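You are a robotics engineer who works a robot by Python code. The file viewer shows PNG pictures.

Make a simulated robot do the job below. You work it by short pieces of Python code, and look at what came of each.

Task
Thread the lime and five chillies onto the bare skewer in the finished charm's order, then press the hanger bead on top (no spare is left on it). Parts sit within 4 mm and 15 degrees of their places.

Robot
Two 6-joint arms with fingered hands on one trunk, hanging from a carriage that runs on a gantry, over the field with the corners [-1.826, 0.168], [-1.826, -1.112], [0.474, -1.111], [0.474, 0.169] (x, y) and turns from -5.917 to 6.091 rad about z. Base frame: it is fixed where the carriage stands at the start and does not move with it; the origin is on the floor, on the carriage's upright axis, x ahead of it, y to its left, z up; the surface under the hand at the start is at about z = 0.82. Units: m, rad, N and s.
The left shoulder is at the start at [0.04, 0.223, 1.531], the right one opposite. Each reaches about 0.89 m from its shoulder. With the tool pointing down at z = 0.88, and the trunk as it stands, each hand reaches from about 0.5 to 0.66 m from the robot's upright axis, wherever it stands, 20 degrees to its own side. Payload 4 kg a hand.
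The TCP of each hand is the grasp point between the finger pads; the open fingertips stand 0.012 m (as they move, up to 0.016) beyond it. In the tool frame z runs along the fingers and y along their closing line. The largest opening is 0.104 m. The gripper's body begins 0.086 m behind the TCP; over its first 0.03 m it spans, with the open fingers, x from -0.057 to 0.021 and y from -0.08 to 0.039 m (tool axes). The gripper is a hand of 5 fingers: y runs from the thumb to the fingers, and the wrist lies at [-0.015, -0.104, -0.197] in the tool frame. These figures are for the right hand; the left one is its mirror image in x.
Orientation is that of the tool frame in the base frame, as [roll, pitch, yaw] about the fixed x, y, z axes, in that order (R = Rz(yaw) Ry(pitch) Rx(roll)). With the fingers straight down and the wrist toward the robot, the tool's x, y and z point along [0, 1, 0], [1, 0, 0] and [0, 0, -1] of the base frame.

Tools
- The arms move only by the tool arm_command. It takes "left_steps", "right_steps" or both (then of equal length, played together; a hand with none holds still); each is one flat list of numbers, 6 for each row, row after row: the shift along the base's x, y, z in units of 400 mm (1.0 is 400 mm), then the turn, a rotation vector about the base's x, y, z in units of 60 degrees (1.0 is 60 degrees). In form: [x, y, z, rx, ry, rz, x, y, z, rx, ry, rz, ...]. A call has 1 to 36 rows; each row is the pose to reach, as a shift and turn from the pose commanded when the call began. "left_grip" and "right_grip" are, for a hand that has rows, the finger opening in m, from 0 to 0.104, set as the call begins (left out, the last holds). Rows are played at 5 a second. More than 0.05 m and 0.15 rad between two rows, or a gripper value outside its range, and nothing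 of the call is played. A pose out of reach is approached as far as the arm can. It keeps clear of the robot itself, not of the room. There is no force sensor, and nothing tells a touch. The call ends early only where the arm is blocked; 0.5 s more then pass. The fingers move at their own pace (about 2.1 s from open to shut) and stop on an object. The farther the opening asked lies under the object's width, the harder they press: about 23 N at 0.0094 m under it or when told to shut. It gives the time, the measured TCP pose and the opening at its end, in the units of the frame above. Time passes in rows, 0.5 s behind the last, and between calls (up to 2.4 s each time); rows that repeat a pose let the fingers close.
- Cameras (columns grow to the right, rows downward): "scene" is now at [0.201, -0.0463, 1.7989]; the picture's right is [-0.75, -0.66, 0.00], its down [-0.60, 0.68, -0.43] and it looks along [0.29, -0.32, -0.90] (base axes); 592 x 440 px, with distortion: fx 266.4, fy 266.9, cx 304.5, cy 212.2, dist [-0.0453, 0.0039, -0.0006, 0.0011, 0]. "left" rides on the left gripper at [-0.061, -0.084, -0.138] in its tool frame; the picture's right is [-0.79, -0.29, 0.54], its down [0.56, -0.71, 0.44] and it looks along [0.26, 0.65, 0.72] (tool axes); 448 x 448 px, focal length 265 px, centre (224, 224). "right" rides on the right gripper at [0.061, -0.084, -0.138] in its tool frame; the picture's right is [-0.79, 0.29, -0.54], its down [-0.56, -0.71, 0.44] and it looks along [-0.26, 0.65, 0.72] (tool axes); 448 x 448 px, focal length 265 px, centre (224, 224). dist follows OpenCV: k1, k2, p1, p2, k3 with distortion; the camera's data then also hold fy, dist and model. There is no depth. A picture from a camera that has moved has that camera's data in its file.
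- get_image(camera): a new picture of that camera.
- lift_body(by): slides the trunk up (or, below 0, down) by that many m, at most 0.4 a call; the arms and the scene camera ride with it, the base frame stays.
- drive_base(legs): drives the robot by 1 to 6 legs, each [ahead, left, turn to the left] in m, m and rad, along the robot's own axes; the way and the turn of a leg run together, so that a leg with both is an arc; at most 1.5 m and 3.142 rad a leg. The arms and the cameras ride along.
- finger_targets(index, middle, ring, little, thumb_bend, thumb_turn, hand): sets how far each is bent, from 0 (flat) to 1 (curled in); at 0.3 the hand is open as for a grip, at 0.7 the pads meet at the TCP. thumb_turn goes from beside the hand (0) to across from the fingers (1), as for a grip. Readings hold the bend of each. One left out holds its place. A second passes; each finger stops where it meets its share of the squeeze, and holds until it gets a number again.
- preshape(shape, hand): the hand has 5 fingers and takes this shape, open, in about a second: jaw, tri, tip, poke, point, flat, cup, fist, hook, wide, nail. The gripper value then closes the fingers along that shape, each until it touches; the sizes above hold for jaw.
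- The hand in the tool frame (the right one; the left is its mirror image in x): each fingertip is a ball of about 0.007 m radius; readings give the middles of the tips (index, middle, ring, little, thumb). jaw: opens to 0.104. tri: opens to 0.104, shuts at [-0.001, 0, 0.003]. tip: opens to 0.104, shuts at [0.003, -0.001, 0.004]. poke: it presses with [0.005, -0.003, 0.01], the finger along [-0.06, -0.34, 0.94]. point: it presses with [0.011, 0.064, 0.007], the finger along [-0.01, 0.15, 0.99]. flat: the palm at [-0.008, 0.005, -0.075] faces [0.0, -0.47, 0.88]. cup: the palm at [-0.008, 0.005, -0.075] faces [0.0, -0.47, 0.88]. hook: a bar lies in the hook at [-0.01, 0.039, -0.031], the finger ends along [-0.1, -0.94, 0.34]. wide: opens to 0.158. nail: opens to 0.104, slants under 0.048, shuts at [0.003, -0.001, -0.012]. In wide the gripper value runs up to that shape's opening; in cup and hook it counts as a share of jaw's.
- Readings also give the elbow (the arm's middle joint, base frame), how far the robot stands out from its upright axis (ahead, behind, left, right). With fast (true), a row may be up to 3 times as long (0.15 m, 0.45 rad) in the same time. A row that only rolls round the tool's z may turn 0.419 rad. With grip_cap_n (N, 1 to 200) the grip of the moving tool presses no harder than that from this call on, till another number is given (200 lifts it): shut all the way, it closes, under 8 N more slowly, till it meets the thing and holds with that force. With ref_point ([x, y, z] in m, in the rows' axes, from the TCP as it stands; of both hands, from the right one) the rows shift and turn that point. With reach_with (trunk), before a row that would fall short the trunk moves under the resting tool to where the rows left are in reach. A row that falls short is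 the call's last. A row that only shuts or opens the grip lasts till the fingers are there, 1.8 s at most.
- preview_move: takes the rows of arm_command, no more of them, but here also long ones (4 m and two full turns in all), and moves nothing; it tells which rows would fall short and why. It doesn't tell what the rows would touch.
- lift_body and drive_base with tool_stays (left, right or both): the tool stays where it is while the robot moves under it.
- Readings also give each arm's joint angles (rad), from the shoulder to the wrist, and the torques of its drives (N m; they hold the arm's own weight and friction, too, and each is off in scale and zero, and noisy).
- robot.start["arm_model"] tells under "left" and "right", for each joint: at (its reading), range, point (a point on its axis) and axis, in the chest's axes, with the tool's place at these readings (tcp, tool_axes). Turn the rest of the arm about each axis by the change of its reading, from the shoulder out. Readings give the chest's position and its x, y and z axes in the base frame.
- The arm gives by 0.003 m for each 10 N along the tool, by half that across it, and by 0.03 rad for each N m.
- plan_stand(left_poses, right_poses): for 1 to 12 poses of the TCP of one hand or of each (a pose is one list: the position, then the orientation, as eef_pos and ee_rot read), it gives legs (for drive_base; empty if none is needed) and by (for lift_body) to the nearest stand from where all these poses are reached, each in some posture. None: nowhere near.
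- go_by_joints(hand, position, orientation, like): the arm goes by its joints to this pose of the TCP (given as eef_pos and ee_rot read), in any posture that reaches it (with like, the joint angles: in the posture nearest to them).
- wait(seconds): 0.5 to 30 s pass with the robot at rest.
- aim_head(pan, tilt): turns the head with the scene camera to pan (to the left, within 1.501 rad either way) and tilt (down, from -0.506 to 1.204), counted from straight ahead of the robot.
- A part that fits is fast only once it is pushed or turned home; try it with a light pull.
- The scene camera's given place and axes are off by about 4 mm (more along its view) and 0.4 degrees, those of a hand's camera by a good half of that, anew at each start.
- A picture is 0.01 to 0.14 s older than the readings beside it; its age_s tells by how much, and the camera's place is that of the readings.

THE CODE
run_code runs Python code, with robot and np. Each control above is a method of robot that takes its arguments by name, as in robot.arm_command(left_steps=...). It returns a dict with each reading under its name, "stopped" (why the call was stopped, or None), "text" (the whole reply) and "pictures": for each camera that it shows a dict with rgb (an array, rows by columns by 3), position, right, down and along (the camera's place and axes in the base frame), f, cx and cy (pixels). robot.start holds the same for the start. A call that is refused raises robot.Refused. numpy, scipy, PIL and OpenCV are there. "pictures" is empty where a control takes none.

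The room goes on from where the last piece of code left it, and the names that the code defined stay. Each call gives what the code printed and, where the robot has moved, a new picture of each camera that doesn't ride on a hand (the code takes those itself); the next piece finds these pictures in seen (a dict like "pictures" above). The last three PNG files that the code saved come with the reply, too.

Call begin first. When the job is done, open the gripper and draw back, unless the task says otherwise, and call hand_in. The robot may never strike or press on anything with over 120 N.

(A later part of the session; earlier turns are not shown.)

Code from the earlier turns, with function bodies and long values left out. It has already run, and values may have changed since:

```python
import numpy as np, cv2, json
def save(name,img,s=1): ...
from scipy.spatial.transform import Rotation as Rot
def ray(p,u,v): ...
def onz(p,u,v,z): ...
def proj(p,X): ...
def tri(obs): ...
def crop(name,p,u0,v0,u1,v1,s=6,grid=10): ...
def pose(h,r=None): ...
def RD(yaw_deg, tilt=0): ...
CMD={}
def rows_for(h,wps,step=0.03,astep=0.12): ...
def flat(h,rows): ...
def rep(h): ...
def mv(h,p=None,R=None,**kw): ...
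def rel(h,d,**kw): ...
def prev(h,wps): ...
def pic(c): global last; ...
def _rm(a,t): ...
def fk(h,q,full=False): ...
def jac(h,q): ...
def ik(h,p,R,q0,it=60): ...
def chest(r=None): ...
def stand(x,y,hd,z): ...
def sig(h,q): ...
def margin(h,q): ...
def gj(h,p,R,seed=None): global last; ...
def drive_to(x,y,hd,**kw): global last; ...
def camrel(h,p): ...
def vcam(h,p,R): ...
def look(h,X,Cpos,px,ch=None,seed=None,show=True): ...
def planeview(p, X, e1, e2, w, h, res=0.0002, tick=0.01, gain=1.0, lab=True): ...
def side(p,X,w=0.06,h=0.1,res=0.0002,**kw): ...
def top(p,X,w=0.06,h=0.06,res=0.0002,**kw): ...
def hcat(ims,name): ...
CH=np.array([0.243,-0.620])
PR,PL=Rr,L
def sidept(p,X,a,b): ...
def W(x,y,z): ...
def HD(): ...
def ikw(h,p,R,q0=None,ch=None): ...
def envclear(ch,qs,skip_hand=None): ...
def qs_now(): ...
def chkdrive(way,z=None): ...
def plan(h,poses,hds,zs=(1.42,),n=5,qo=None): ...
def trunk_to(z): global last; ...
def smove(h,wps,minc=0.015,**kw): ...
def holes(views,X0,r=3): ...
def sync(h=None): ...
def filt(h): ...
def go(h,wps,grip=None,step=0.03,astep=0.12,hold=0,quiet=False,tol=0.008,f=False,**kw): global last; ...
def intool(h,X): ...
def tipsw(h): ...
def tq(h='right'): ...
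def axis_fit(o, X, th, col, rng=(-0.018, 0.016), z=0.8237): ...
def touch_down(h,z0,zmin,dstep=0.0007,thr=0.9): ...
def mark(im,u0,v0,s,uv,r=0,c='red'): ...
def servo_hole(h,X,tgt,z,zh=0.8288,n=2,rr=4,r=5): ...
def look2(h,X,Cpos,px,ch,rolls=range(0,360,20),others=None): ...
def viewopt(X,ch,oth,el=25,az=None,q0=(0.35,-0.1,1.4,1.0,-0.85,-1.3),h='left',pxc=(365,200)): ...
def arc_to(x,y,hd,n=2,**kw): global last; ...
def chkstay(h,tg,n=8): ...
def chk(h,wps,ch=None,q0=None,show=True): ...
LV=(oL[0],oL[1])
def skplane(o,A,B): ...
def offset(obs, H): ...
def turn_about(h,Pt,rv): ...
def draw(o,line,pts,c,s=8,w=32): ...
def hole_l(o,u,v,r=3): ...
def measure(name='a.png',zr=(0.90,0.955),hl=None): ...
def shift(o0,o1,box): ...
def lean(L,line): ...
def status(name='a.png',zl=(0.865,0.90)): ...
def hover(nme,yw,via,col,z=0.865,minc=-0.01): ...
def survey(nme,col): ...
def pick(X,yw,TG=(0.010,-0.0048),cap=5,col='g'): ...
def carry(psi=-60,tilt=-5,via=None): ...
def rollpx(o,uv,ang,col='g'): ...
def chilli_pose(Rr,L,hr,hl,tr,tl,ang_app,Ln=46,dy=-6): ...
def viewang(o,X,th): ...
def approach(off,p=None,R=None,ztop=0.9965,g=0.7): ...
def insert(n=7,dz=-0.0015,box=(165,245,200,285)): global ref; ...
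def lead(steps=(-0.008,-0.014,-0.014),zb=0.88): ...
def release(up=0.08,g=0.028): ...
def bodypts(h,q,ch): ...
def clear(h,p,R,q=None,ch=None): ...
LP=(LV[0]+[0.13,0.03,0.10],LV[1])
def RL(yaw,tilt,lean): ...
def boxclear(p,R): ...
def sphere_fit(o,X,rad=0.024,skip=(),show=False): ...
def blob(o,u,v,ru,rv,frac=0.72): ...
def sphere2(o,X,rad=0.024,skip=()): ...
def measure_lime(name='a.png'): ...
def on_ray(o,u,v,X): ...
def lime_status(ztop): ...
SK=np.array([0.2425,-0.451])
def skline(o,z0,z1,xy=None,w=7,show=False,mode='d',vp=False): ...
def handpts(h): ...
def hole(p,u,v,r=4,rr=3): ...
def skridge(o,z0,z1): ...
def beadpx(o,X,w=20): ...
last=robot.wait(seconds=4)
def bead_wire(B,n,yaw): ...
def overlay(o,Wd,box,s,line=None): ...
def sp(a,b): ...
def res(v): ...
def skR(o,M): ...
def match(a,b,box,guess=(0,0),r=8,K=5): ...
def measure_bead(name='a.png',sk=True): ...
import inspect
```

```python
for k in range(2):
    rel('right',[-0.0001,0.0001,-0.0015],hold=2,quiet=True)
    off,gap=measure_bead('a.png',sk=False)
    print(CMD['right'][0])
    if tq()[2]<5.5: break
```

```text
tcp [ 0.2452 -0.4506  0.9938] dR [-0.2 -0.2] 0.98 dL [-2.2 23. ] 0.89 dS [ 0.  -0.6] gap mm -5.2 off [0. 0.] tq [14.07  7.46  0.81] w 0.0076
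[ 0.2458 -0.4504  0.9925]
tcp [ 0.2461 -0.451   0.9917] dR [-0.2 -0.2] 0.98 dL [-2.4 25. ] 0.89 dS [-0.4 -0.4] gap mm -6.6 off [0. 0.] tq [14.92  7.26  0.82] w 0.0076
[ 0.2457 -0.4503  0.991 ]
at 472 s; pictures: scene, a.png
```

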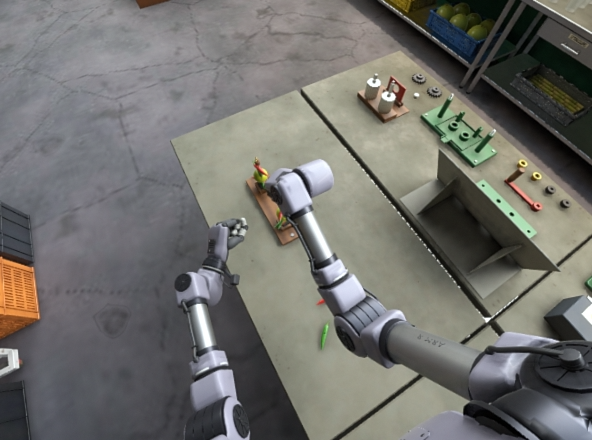

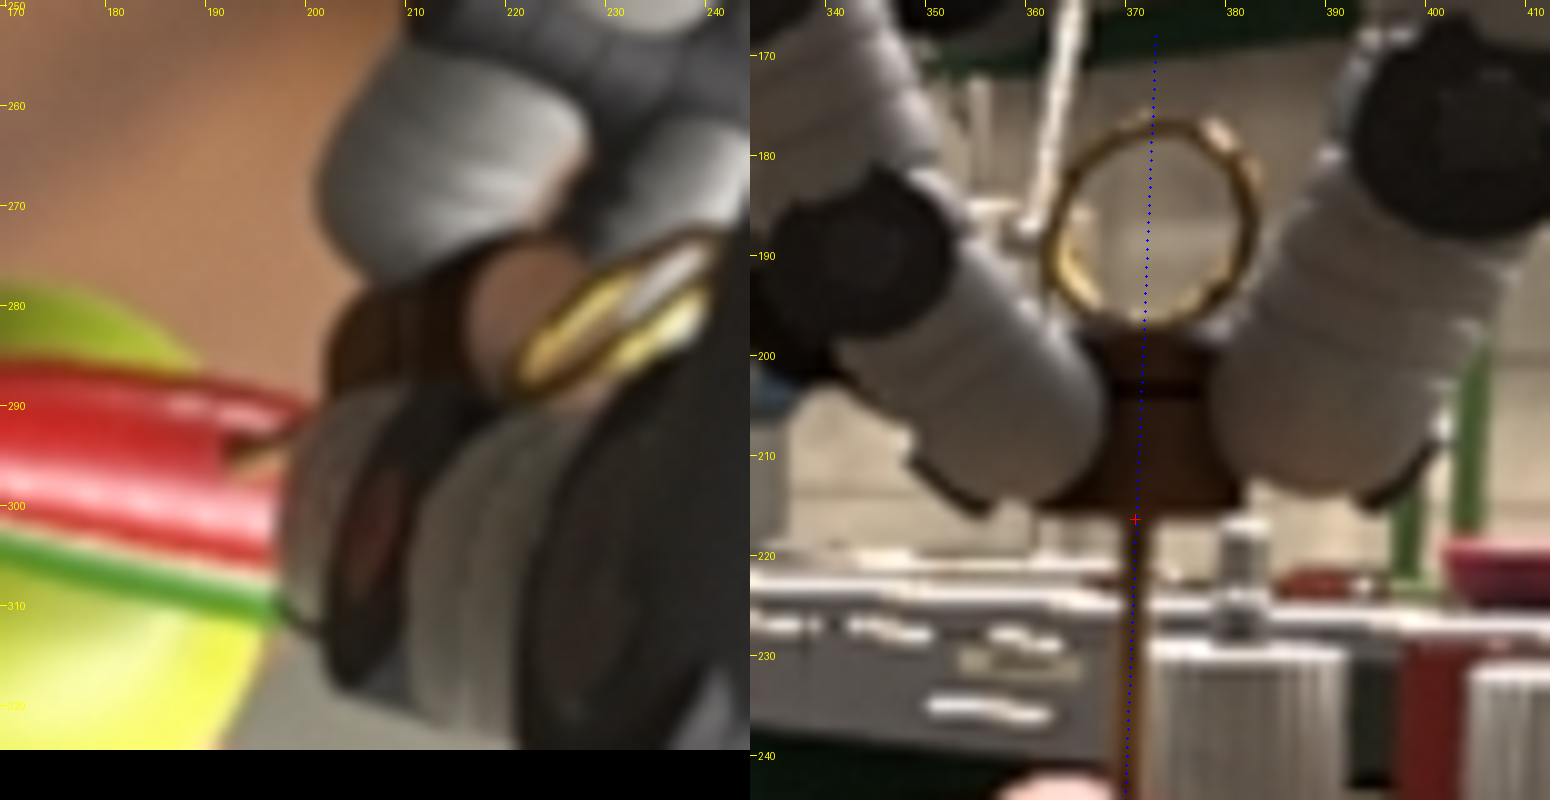

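```python
for k in range(2):
    rel('right',[-0.0001,0.0001,-0.0015],hold=2,quiet=True)
    off,gap=measure_bead('a.png',sk=False)
    print(CMD['right'][0])
    if tq()[2]<5.5: break
```

```text
tcp [ 0.2463 -0.4512  0.9891] dR [-0.6 -0.4] 0.94 dL [-2.6 27.8] 0.87 dS [-0.4 -0.2] gap mm -8.7 off [0. 0.] tq [14.5   7.25  0.9 ] w 0.0076
[ 0.2456 -0.4502  0.9895]
tcp [ 0.2454 -0.451   0.989 ] dR [-0.4 -0.6] 0.95 dL [-1.6 28. ] 0.85 dS [ 0.4 -0.2] gap mm -8.8 off [0. 0.] tq [13.44  6.86  0.5 ] w 0.0076
[ 0.2455 -0.4501  0.988 ]
at 473 s; pictures: scene, a.png
```

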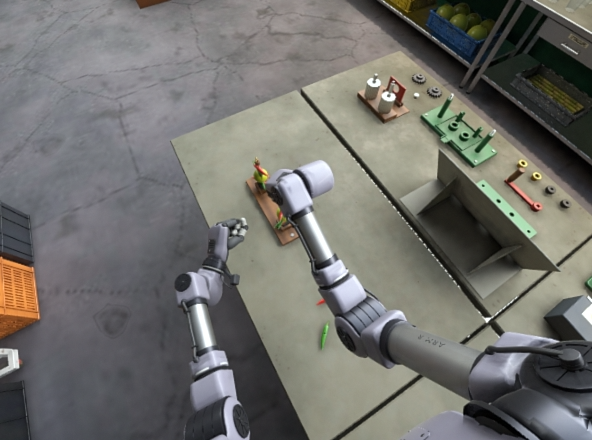

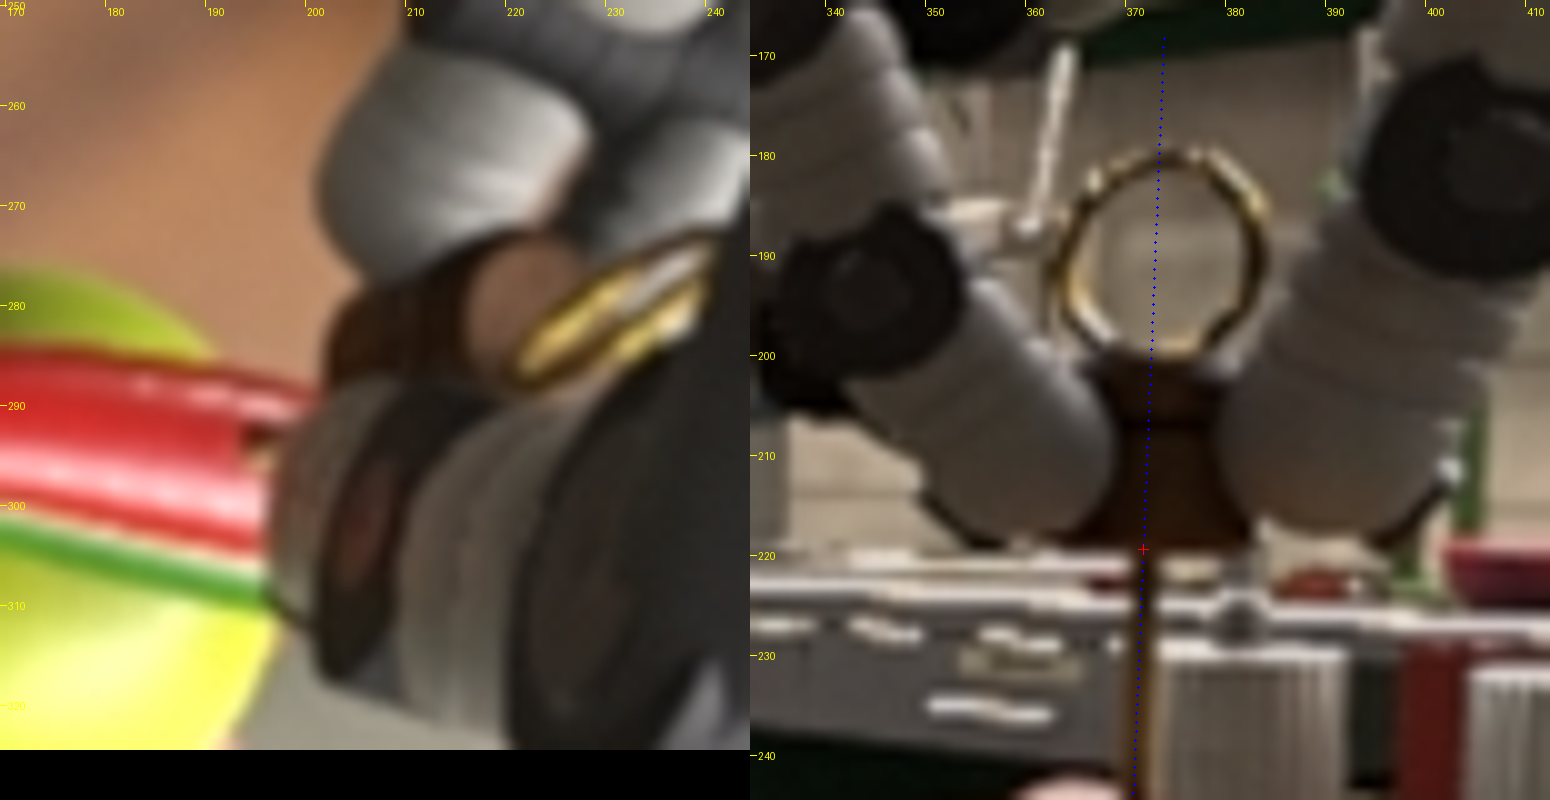

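```python
for k in range(2):
    rel('right',[0,0,-0.001],hold=2,quiet=True)
    off,gap=measure_bead('a.png',sk=False)
    print(CMD['right'][0])
    if tq()[2]<3.5: break
```

```text
tcp [ 0.2454 -0.4513  0.9887] dR [-0.4 -0.4] 0.92 dL [-1.2 28. ] 0.83 dS [ 0.4 -0.2] gap mm -8.8 off [0. 0.] tq [12.99  6.1   0.63] w 0.0076
[ 0.2455 -0.4501  0.987 ]
tcp [ 0.2452 -0.4506  0.9878] dR [ 0.6 -0.8] 0.95 dL [-1.8 28. ] 0.79 dS [0.2 0. ] gap mm -8.7 off [0. 0.] tq [12.43  5.93  0.45] w 0.0078
[ 0.2455 -0.4501  0.986 ]
at 475 s; pictures: scene, a.png
```

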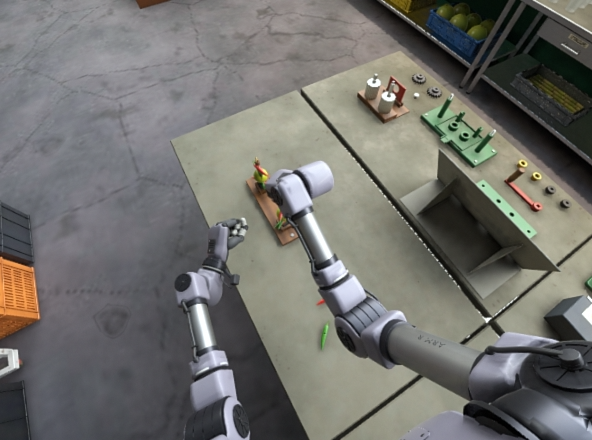

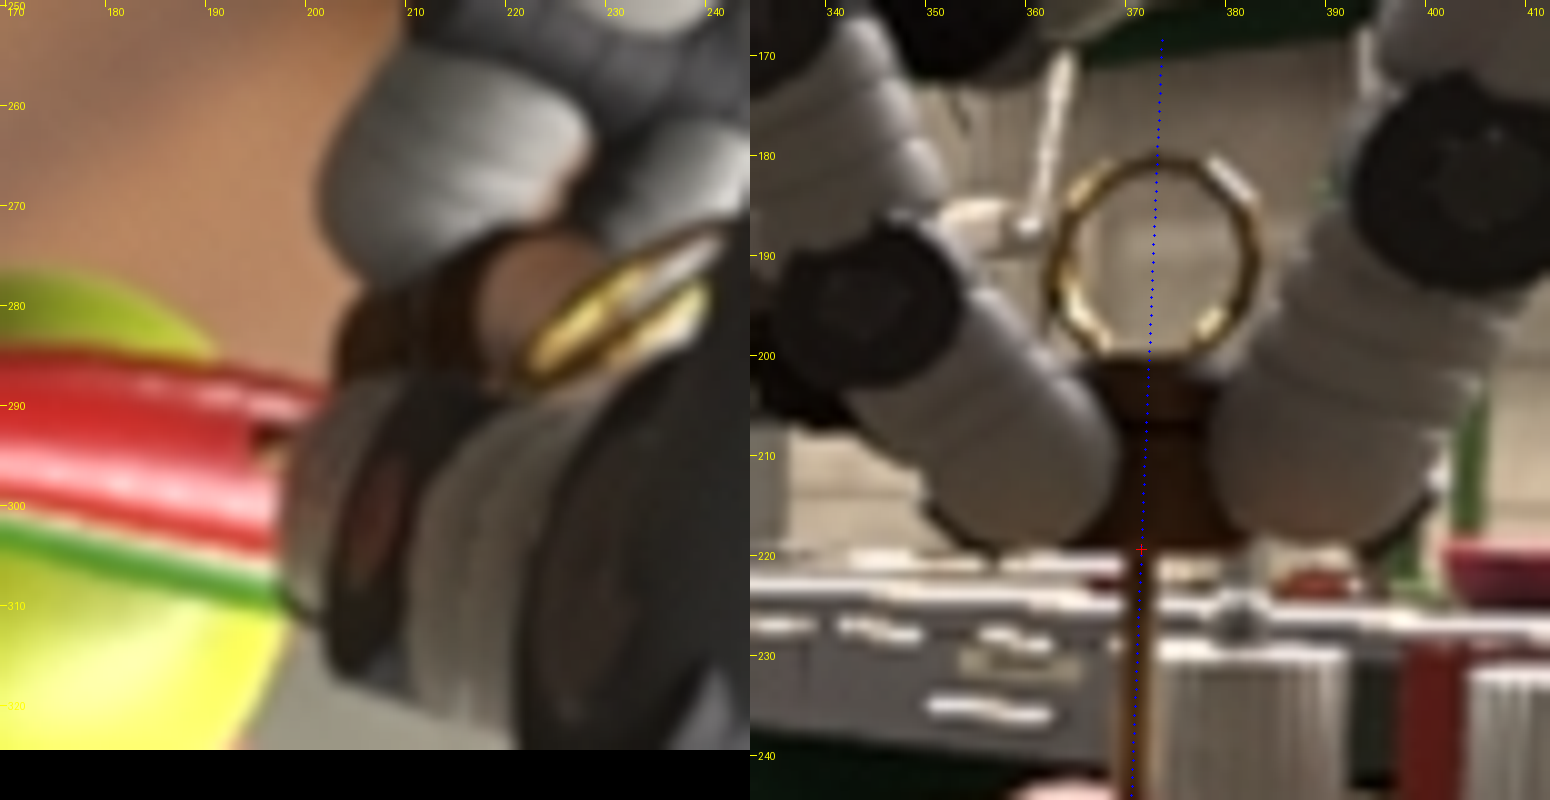

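```python
for k in range(3):
    rel('right',[0,0,-0.001],hold=2,quiet=True)
    off,gap=measure_bead('a.png',sk=False)
    print(CMD['right'][0])
    if tq()[2]<2.5 or gap<-9.7: break
```

```text
tcp [ 0.2447 -0.451   0.9874] dR [ 0.8 -0.8] 0.94 dL [-1.8 28. ] 0.78 dS [0.2 0. ] gap mm -8.7 off [0. 0.] tq [11.33  5.08  0.22] w 0.0084
[ 0.2455 -0.4501  0.985 ]
tcp [ 0.2456 -0.4511  0.9872] dR [ 1.  -0.8] 0.93 dL [-1.4 28. ] 0.76 dS [0.6 0. ] gap mm -8.7 off [0. 0.] tq [10.66  5.03  0.15] w 0.0084
[ 0.2455 -0.4501  0.984 ]
tcp [ 0.2455 -0.4512  0.9871] dR [ 1.  -0.8] 0.93 dL [-1.4 28. ] 0.75 dS [0.8 0. ] gap mm -8.7 off [0. 0.] tq [10.09  4.28  0.02] w 0.0084
[ 0.2455 -0.4501  0.983 ]
at 477 s; pictures: scene, a.png
```

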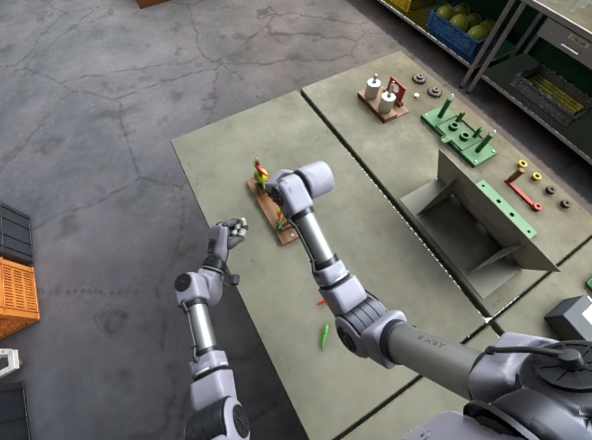

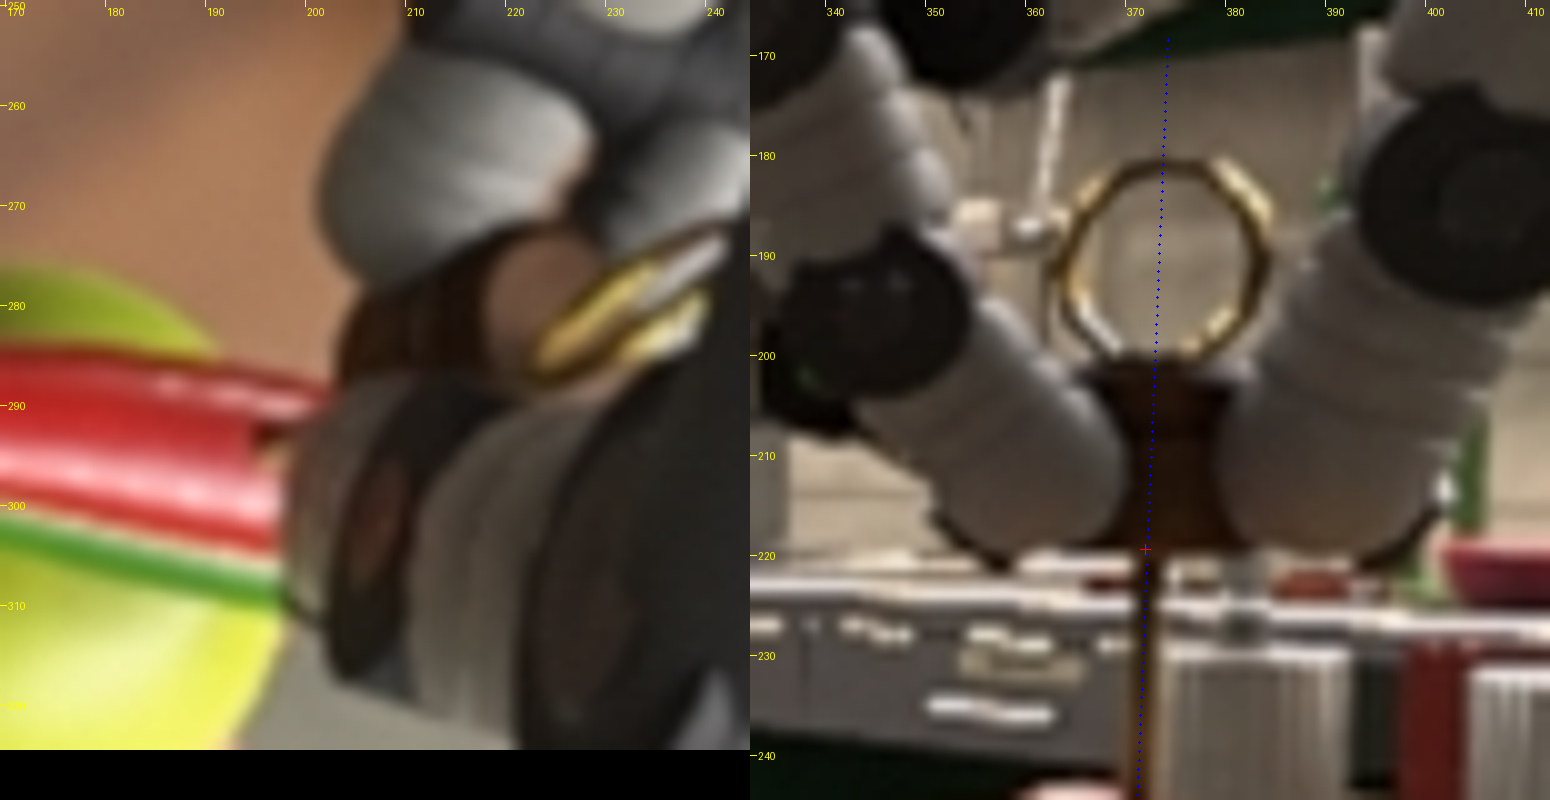

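```python
L=pic('left')
a=side(L,[*SK,0.96],0.03,0.06,0.000125); b=side(L,[*CH,0.96],0.03,0.06,0.000125)
hcat([a,b],'a.png')
c=crop(None,L,180,150,448,400,5); hcat([c],'b.png')
```

```text
at 477 s; pictures: a.png, b.png
```

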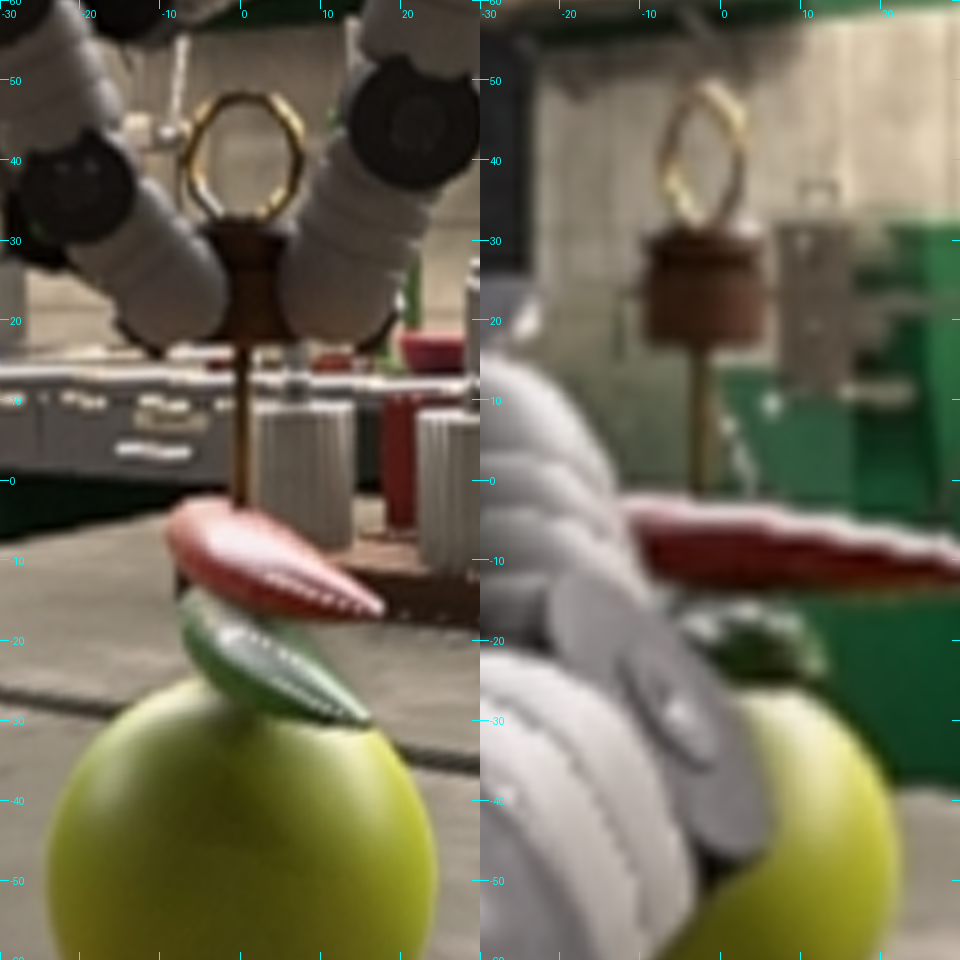

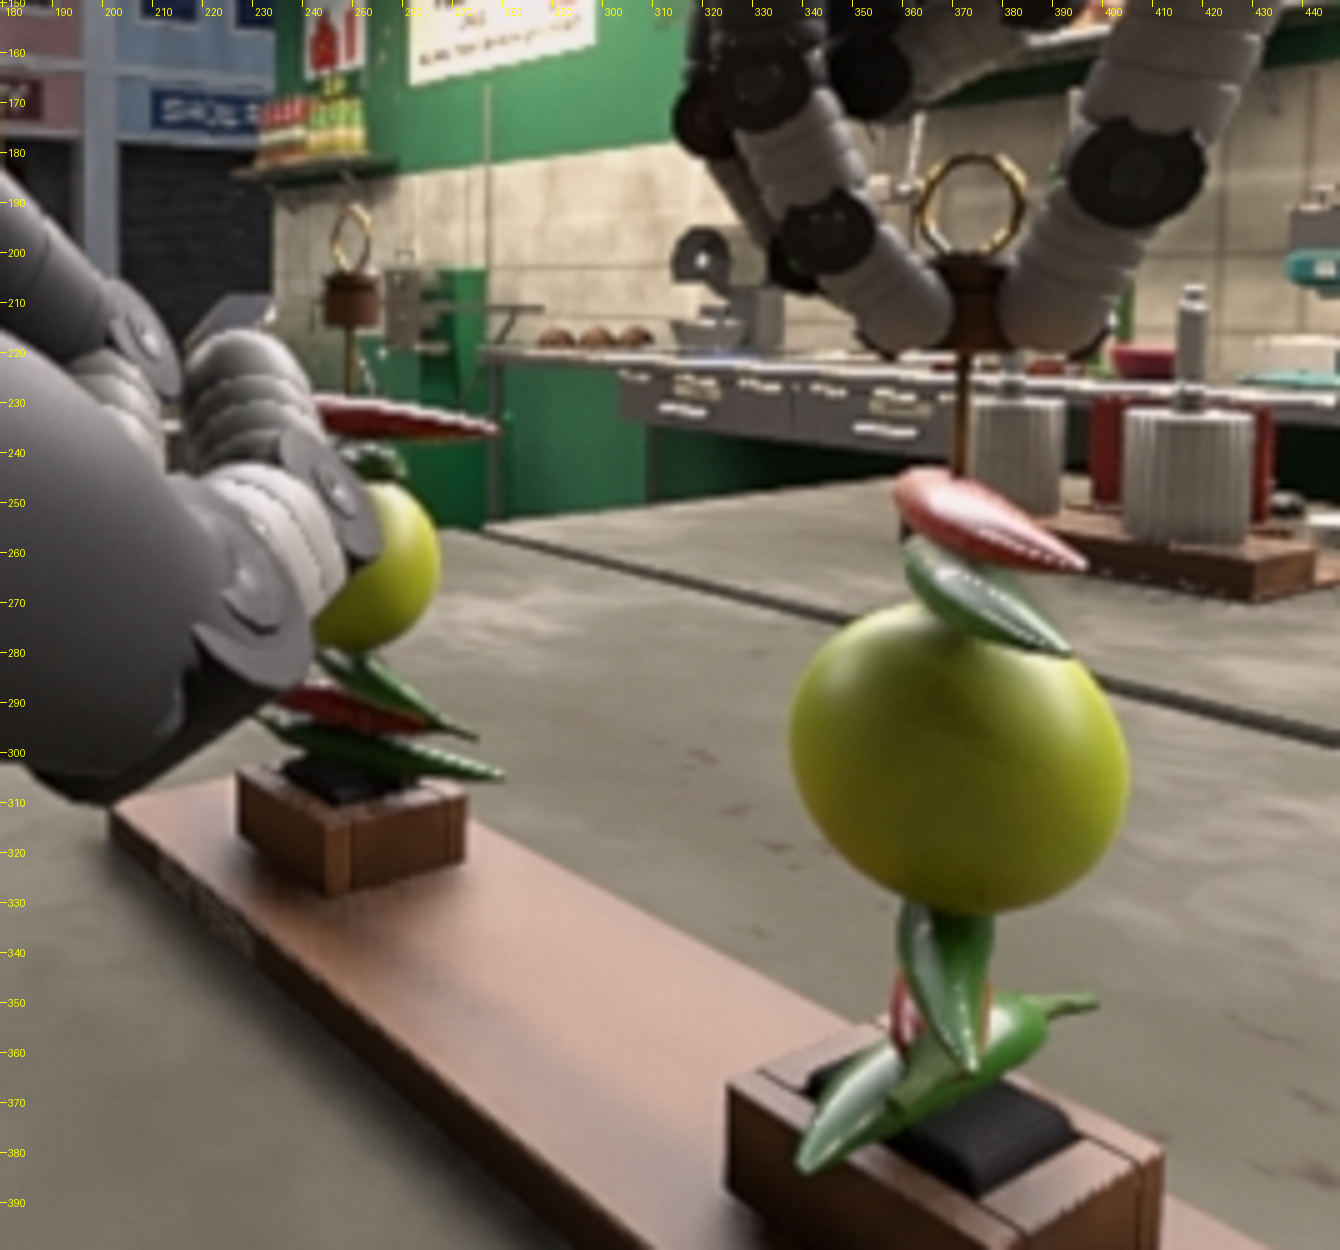

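```python
mv('right',grip=0.0,hold=3,quiet=True,grip_cap_n=20)
off,gap=measure_bead(None,sk=False)
for k in range(4):
    rel('right',[0,0,-0.001],hold=2,quiet=True)
    off,gap=measure_bead('a.png',sk=False)
    print(CMD['right'][0], tq())
    if tq()[2]<1.5 or gap<-9.7 or last['right_width']>0.011: break
```

```text
tcp [ 0.2454 -0.4512  0.9872] dR [ 0.8 -1. ] 0.93 dL [-1.6 28. ] 0.76 dS [0.8 0.2] gap mm -8.5 off [0. 0.] tq [10.23  4.22  0.  ] w 0.0064
tcp [ 0.2448 -0.4528  0.9869] dR [ 1.  -1.2] 0.94 dL [-2.6 28. ] 0.73 dS [0.  0.2] gap mm -8.5 off [0. 0.] tq [ 9.18  3.7  -0.03] w 0.0064
[ 0.2455 -0.4501  0.982 ] [ 9.18 -1.07  3.7  -0.74 -0.03  0.03]
tcp [ 0.2449 -0.4531  0.9865] dR [ 1.  -1.2] 0.91 dL [-2.8 28.2] 0.71 dS [0.  0.2] gap mm -8.7 off [0. 0.] tq [ 9.18  3.04 -0.15] w 0.0065
[ 0.2455 -0.4501  0.981 ] [ 9.18 -0.97  3.04 -0.77 -0.15  0.01]
tcp [ 0.2444 -0.4527  0.9871] dR [ 1.  -1.2] 0.91 dL [-2.6 28.2] 0.73 dS [0.4 0.2] gap mm -8.7 off [0. 0.] tq [ 8.5   2.98 -0.17] w 0.0061
[ 0.2455 -0.4501  0.98  ] [ 8.5  -0.81  2.98 -0.85 -0.17  0.02]
SHORT
right pos [ 0.2448 -0.4524  0.9871] err mm [-0.7 -2.3  8.1] rot err deg [-0.6 -0.   0.1] w 0.0061 q [0.368, -0.197, 0.0, 1.592, 0.028, -1.363, -0.438] stopped None
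tcp [ 0.2448 -0.4524  0.9871] dR [ 1.  -1.2] 0.91 dL [-2.4 28.2] 0.71 dS [0.4 0.2] gap mm -8.7 off [0. 0.] tq [ 8.43  2.77 -0.19] w 0.0061
[ 0.2448 -0.4524  0.9871] [ 8.43 -1.49  2.77 -0.86 -0.19  0.04]
at 481 s; pictures: scene, a.png
```

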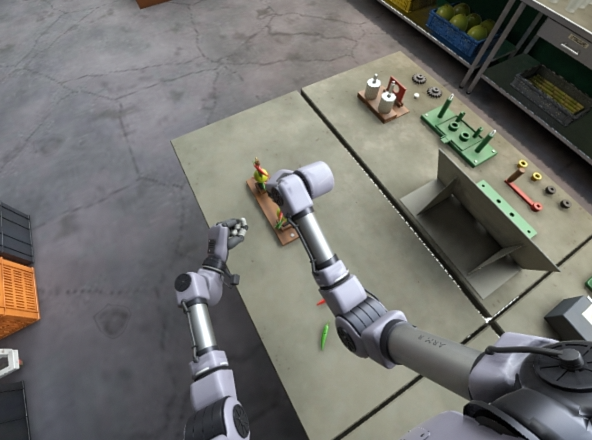

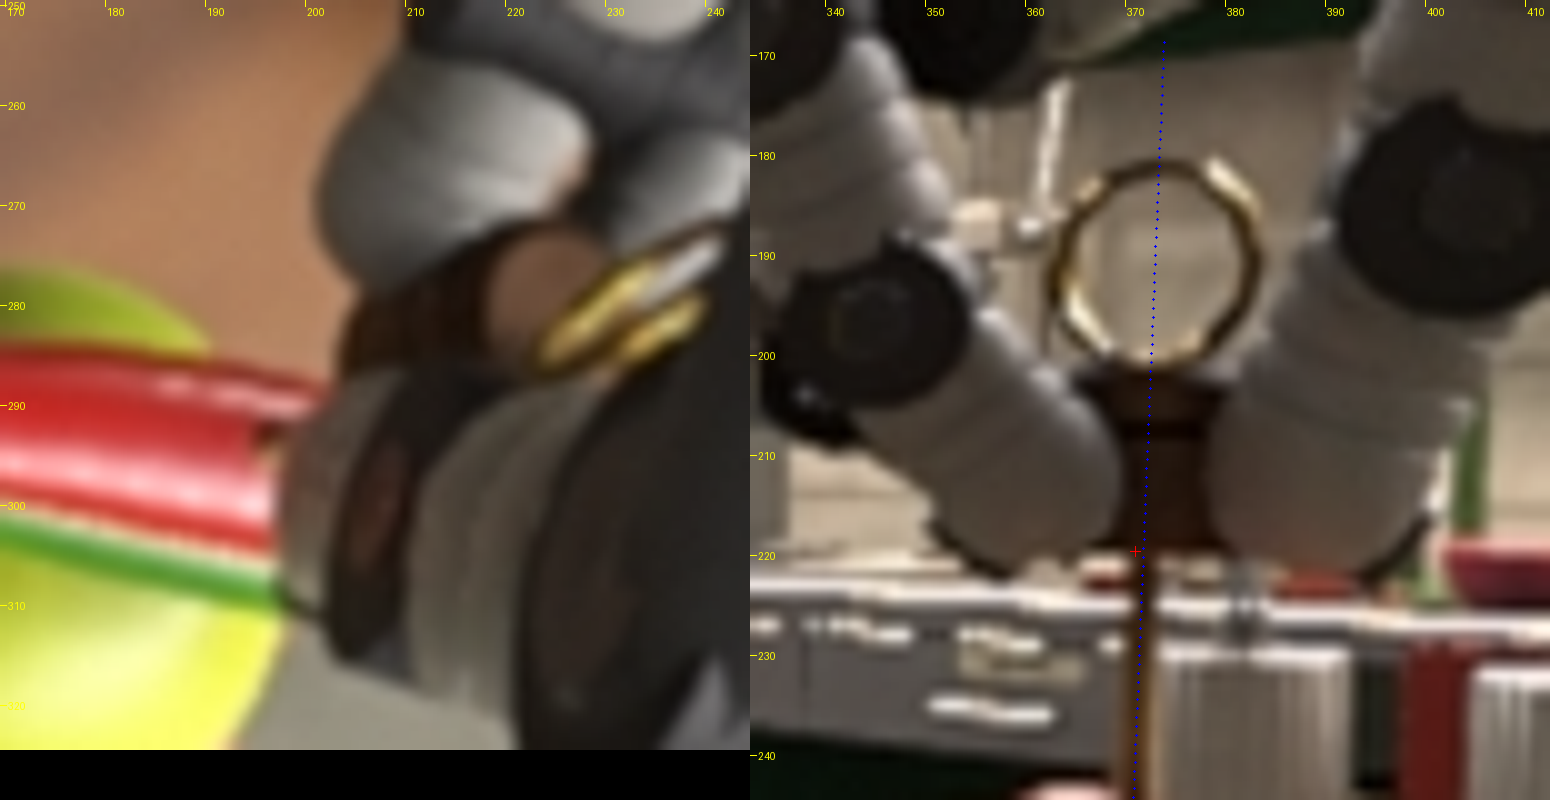

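```python
Rb=Rot.from_matrix(np.array([[0.9125,0.4063,-0.0488],[0.4067,-0.9135,0.],[-0.0446,-0.0199,-0.9988]]))
CMD['right']=(np.array([0.2455,-0.4501,0.979]),Rb)
for dz in (0.002,0.003,0.003,0.002):
    rel('right',[0,0,dz],hold=2,quiet=True,tol=0.02)
    off,gap=measure_bead('a.png',sk=False)
    print(CMD['right'][0], tq())
    if tq()[2]>7.6: break
```

```text
tcp [ 0.2455 -0.4521  0.9867] dR [ 1.  -1.2] 0.93 dL [-4.  28.2] 0.73 dS [-0.8  0.2] gap mm -8.7 off [0. 0.] tq [9.45 3.45 0.03] w 0.0061
[ 0.2455 -0.4501  0.981 ] [ 9.45 -1.85  3.45 -0.74  0.03  0.04]
tcp [ 0.2459 -0.4518  0.9872] dR [ 0.8 -1.4] 0.93 dL [-2.2 28. ] 0.75 dS [0.2 0.2] gap mm -8.5 off [0. 0.] tq [11.96  5.44  0.43] w 0.006
[ 0.2455 -0.4501  0.984 ] [11.96 -2.48  5.44 -0.77  0.43  0.11]
tcp [ 0.2445 -0.4504  0.9879] dR [ 0.8 -1.4] 0.95 dL [-1.4 28. ] 0.77 dS [ 0.4 -0.2] gap mm -8.8 off [0. 0.] tq [14.16  6.91  0.72] w 0.0063
[ 0.2455 -0.4501  0.987 ] [14.16 -3.11  6.91 -0.73  0.72  0.13]
tcp [ 0.2453 -0.4513  0.9892] dR [ 0.6 -1.4] 0.92 dL [-3.2 26.2] 0.83 dS [ 0.  -2.2] gap mm -9.0 off [0. 0.] tq [15.17  7.48  0.82] w 0.0065
[ 0.2455 -0.4501  0.989 ] [15.17 -3.25  7.48 -0.7   0.82  0.15]
at 484 s; pictures: scene, a.png
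```

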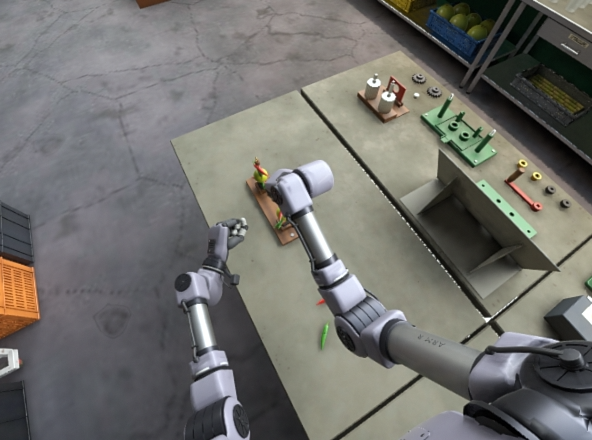

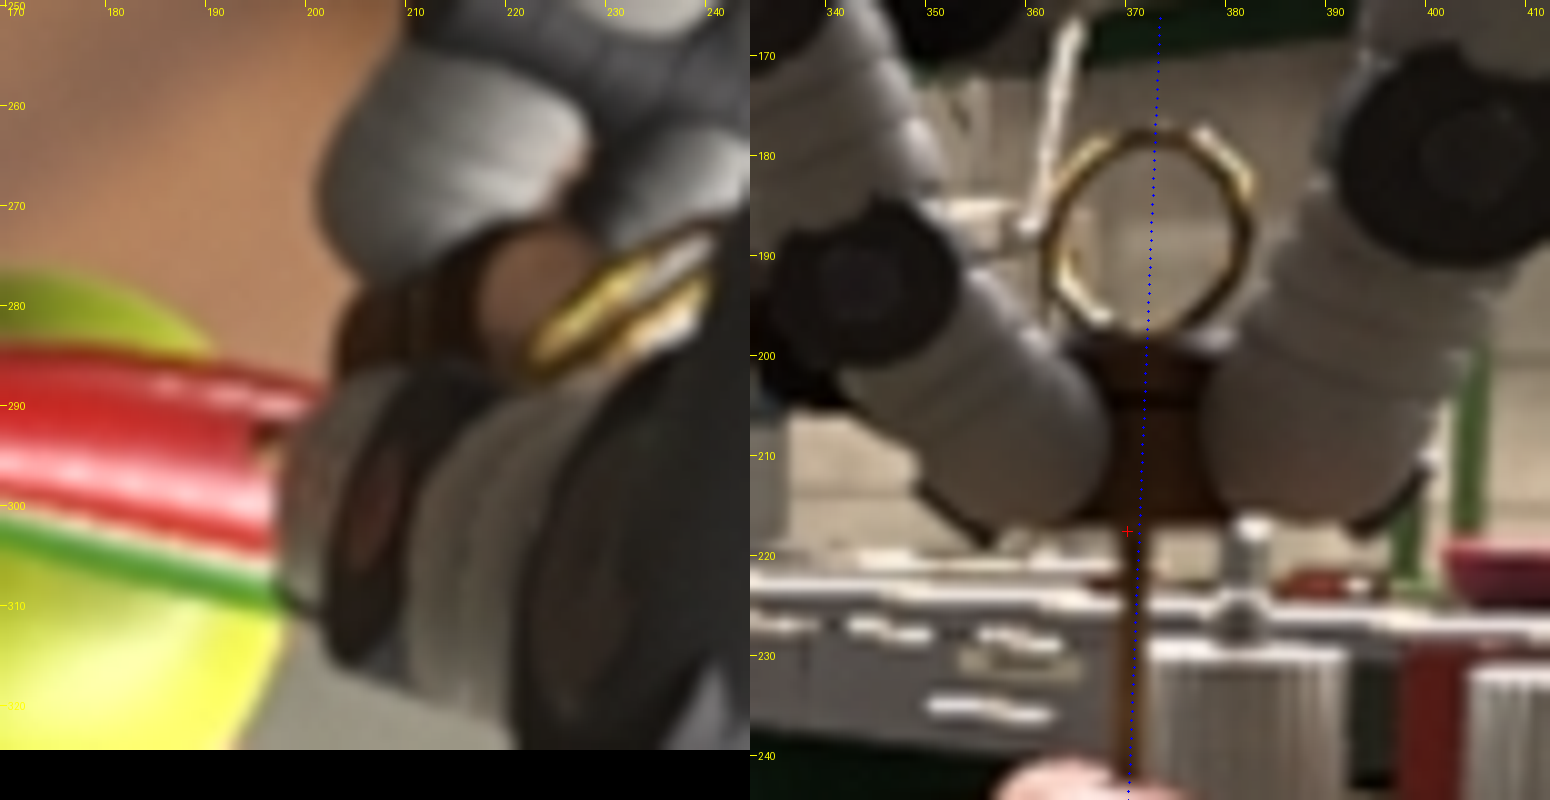

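```python
L1=pic('left')
for nm,box in dict(red=(357,240,398,265),lime=(335,280,408,335),green=(338,345,402,387),block=(325,385,415,420)).items():
    print(nm,match(L,L1,box,r=5))
hcat([crop(None,L,320,170,425,400,4),crop(None,L1,320,170,425,400,4)],'b.png')
for dz in (-0.002,-0.002,-0.002):
    rel('right',[0,0.0002,dz],hold=2,quiet=True,tol=0.02)
    off,gap=measure_bead('a.png',sk=False)
    print(CMD['right'][0], tq())
```

```text
red (array([-0.6, -2.2]), 0.87)
lime (array([-0.6, -2.4]), 0.98)
green (array([-0.4, -1.6]), 0.95)
block (array([-0.6, -0.6]), 0.99)
tcp [ 0.2462 -0.4509  0.9892] dR [ 0.8 -1.4] 0.93 dL [-3.  27.4] 0.82 dS [-0.2 -0.8] gap mm -8.8 off [0. 0.] tq [14.43  7.65  0.76] w 0.0065
[ 0.2455 -0.4499  0.987 ] [14.43 -2.45  7.65 -0.66  0.76  0.15]
tcp [ 0.2455 -0.4517  0.9873] dR [ 1.  -1.2] 0.93 dL [-1.8 28. ] 0.76 dS [0.6 0. ] gap mm -8.7 off [0. 0.] tq [12.37  6.12  0.45] w 0.0066
[ 0.2455 -0.4497  0.985 ] [12.37 -2.48  6.12 -0.76  0.45  0.12]
tcp [ 0.246  -0.4516  0.9871] dR [ 1.2 -1.4] 0.92 dL [-3.6 28. ] 0.74 dS [-0.4  0. ] gap mm -8.7 off [0. 0.] tq [11.14  4.69  0.15] w 0.0064
[ 0.2455 -0.4495  0.983 ] [11.14 -1.77  4.69 -0.73  0.15  0.08]
at 486 s; pictures: scene, b.png, a.png
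```

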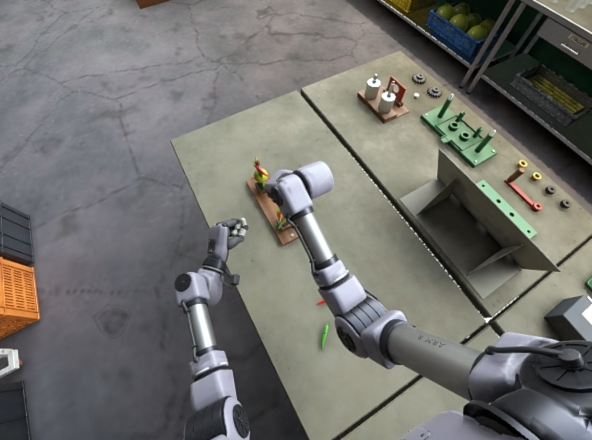

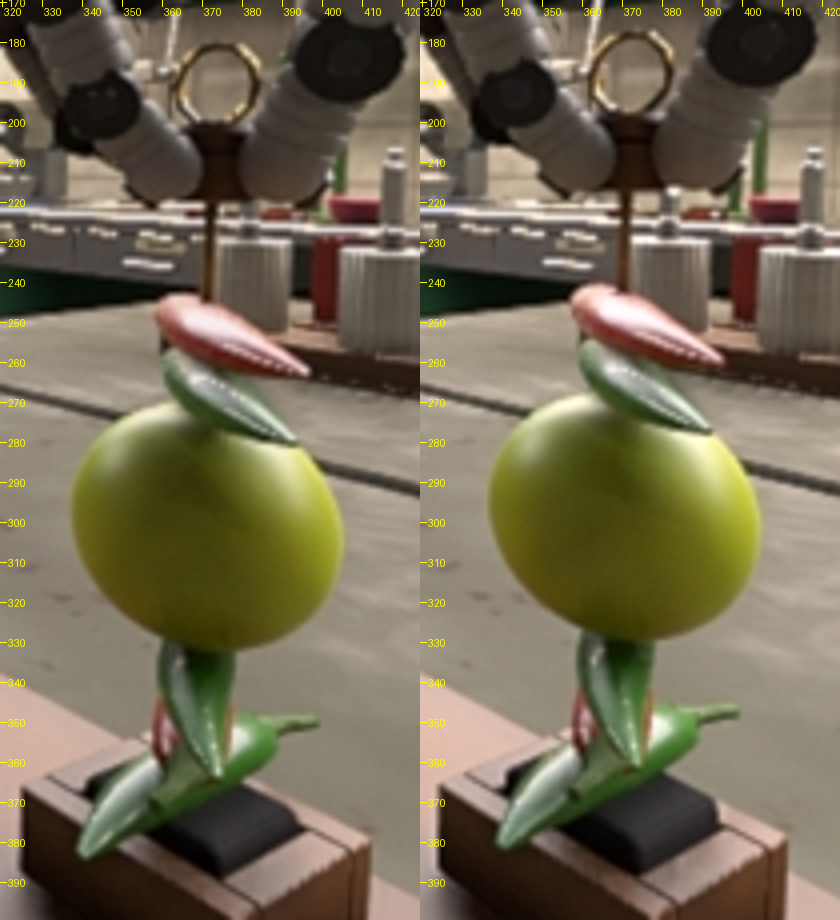

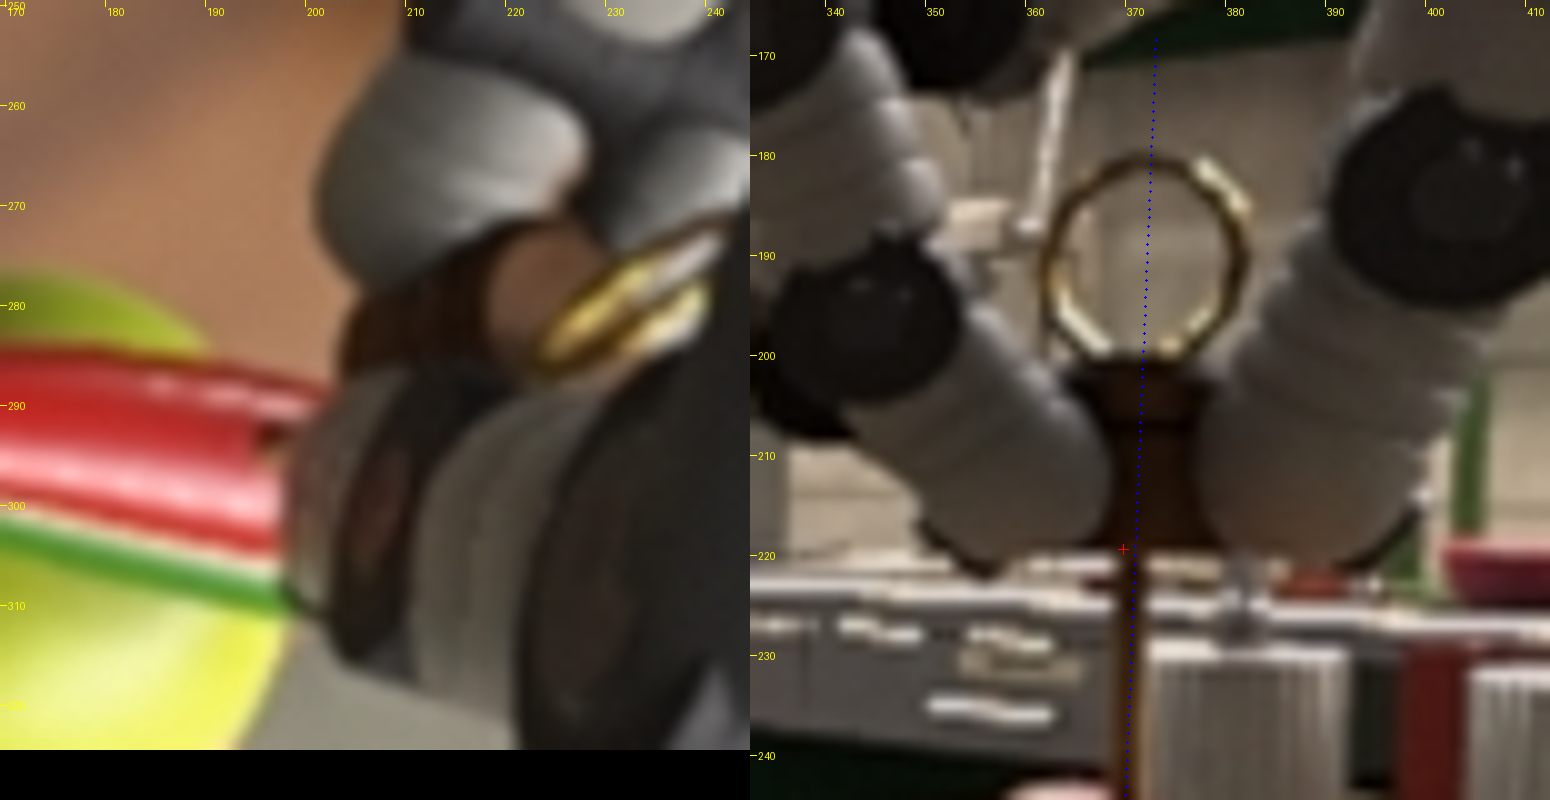

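```python
rel('right',[0,0,0.003],hold=2,quiet=True,tol=0.02)
off,gap=measure_bead(None,sk=False)
mv('right',grip=0.034,hold=6,quiet=True,grip_cap_n=200)
print(last['right_width'],last['right_fingertips'])
L2=pic('left'); R2=pic('right')
hcat([crop(None,L2,310,140,440,400,3),crop(None,R2,140,200,300,360,5)],'b.png')
```

```text
tcp [ 0.2457 -0.4514  0.9875] dR [ 1.2 -1.4] 0.93 dL [-3.2 27.8] 0.75 dS [-0.2 -0.2] gap mm -8.7 off [0. 0.] tq [13.06  6.1   0.56] w 0.0064
0.0369 [[0.0078, 0.024, 0.0045], [-0.0102, 0.0245, 0.0032], [-0.0261, -0.007, -0.0556], [-0.0424, -0.0098, -0.0615], [0.0004, -0.0258, 0.0031]]
at 490 s; pictures: scene, b.png
```

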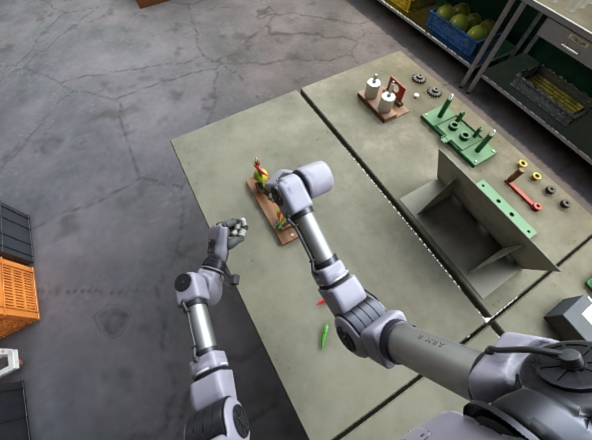

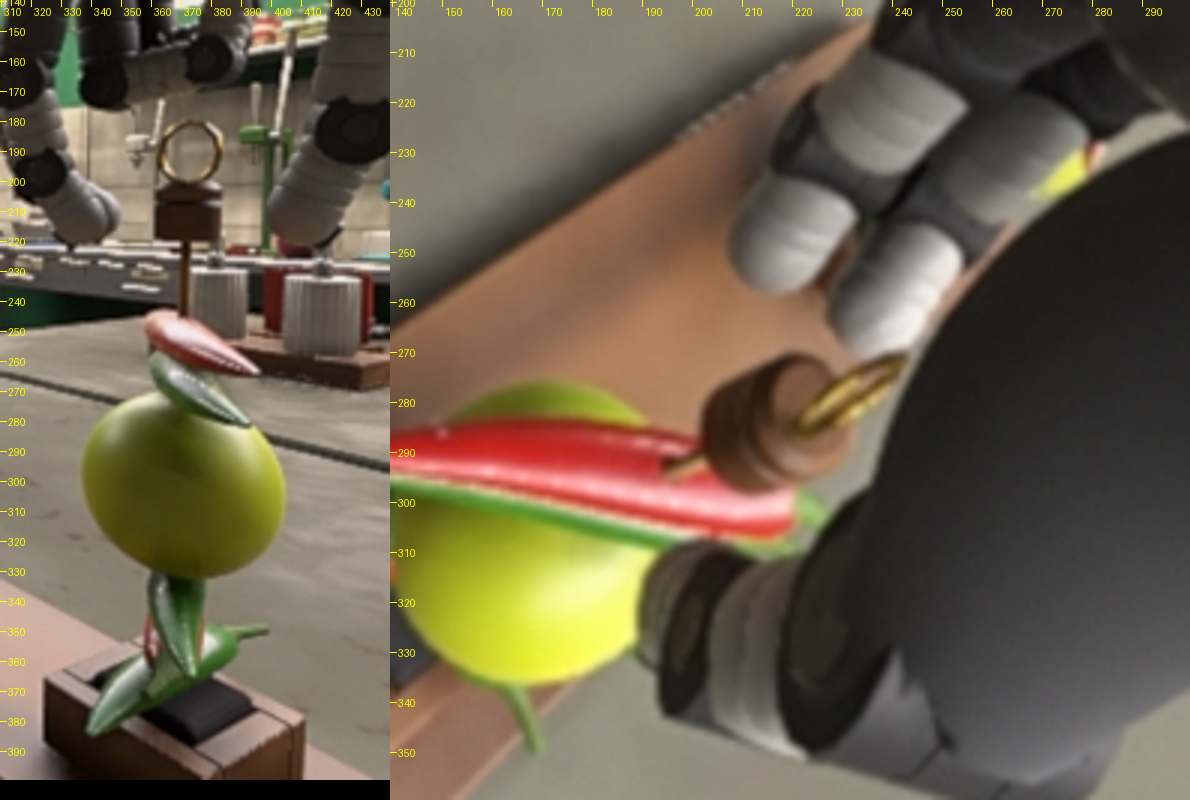

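```python
p0=CMD['right'][0]
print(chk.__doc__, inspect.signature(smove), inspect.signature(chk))
rel('right',[0,0,0.035],step=0.012,quiet=True)
smove('right',[(CMD['right'][0]+[0,0,0.055],CMD['right'][1])])
L=pic('left')
a=side(L,[*SK,0.92],0.06,0.11,0.00025); b=side(L,[*CH,0.92],0.06,0.11,0.00025)
hcat([a,b],'a.png')
print('LV2',CMD['left'], 'LP',LP, 'LV',LV)
print(PL['position'],PR['position'])
```

```text
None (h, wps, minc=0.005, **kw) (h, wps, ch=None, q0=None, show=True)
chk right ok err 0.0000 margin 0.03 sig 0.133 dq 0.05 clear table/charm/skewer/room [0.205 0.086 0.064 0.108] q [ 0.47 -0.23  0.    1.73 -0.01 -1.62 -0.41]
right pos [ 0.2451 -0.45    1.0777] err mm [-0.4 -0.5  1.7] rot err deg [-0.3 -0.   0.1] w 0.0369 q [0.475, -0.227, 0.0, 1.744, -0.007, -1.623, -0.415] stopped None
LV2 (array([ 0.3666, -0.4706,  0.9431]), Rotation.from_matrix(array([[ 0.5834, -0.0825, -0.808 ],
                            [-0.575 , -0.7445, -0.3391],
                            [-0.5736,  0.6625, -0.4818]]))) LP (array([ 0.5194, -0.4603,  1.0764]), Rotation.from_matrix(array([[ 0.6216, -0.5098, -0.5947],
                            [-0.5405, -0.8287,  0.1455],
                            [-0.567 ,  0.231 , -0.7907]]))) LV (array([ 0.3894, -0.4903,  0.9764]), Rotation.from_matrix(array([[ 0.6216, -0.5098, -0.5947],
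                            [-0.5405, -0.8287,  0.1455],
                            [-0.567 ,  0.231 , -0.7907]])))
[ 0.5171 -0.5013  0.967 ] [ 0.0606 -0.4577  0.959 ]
at 492 s; pictures: scene, a.png
```

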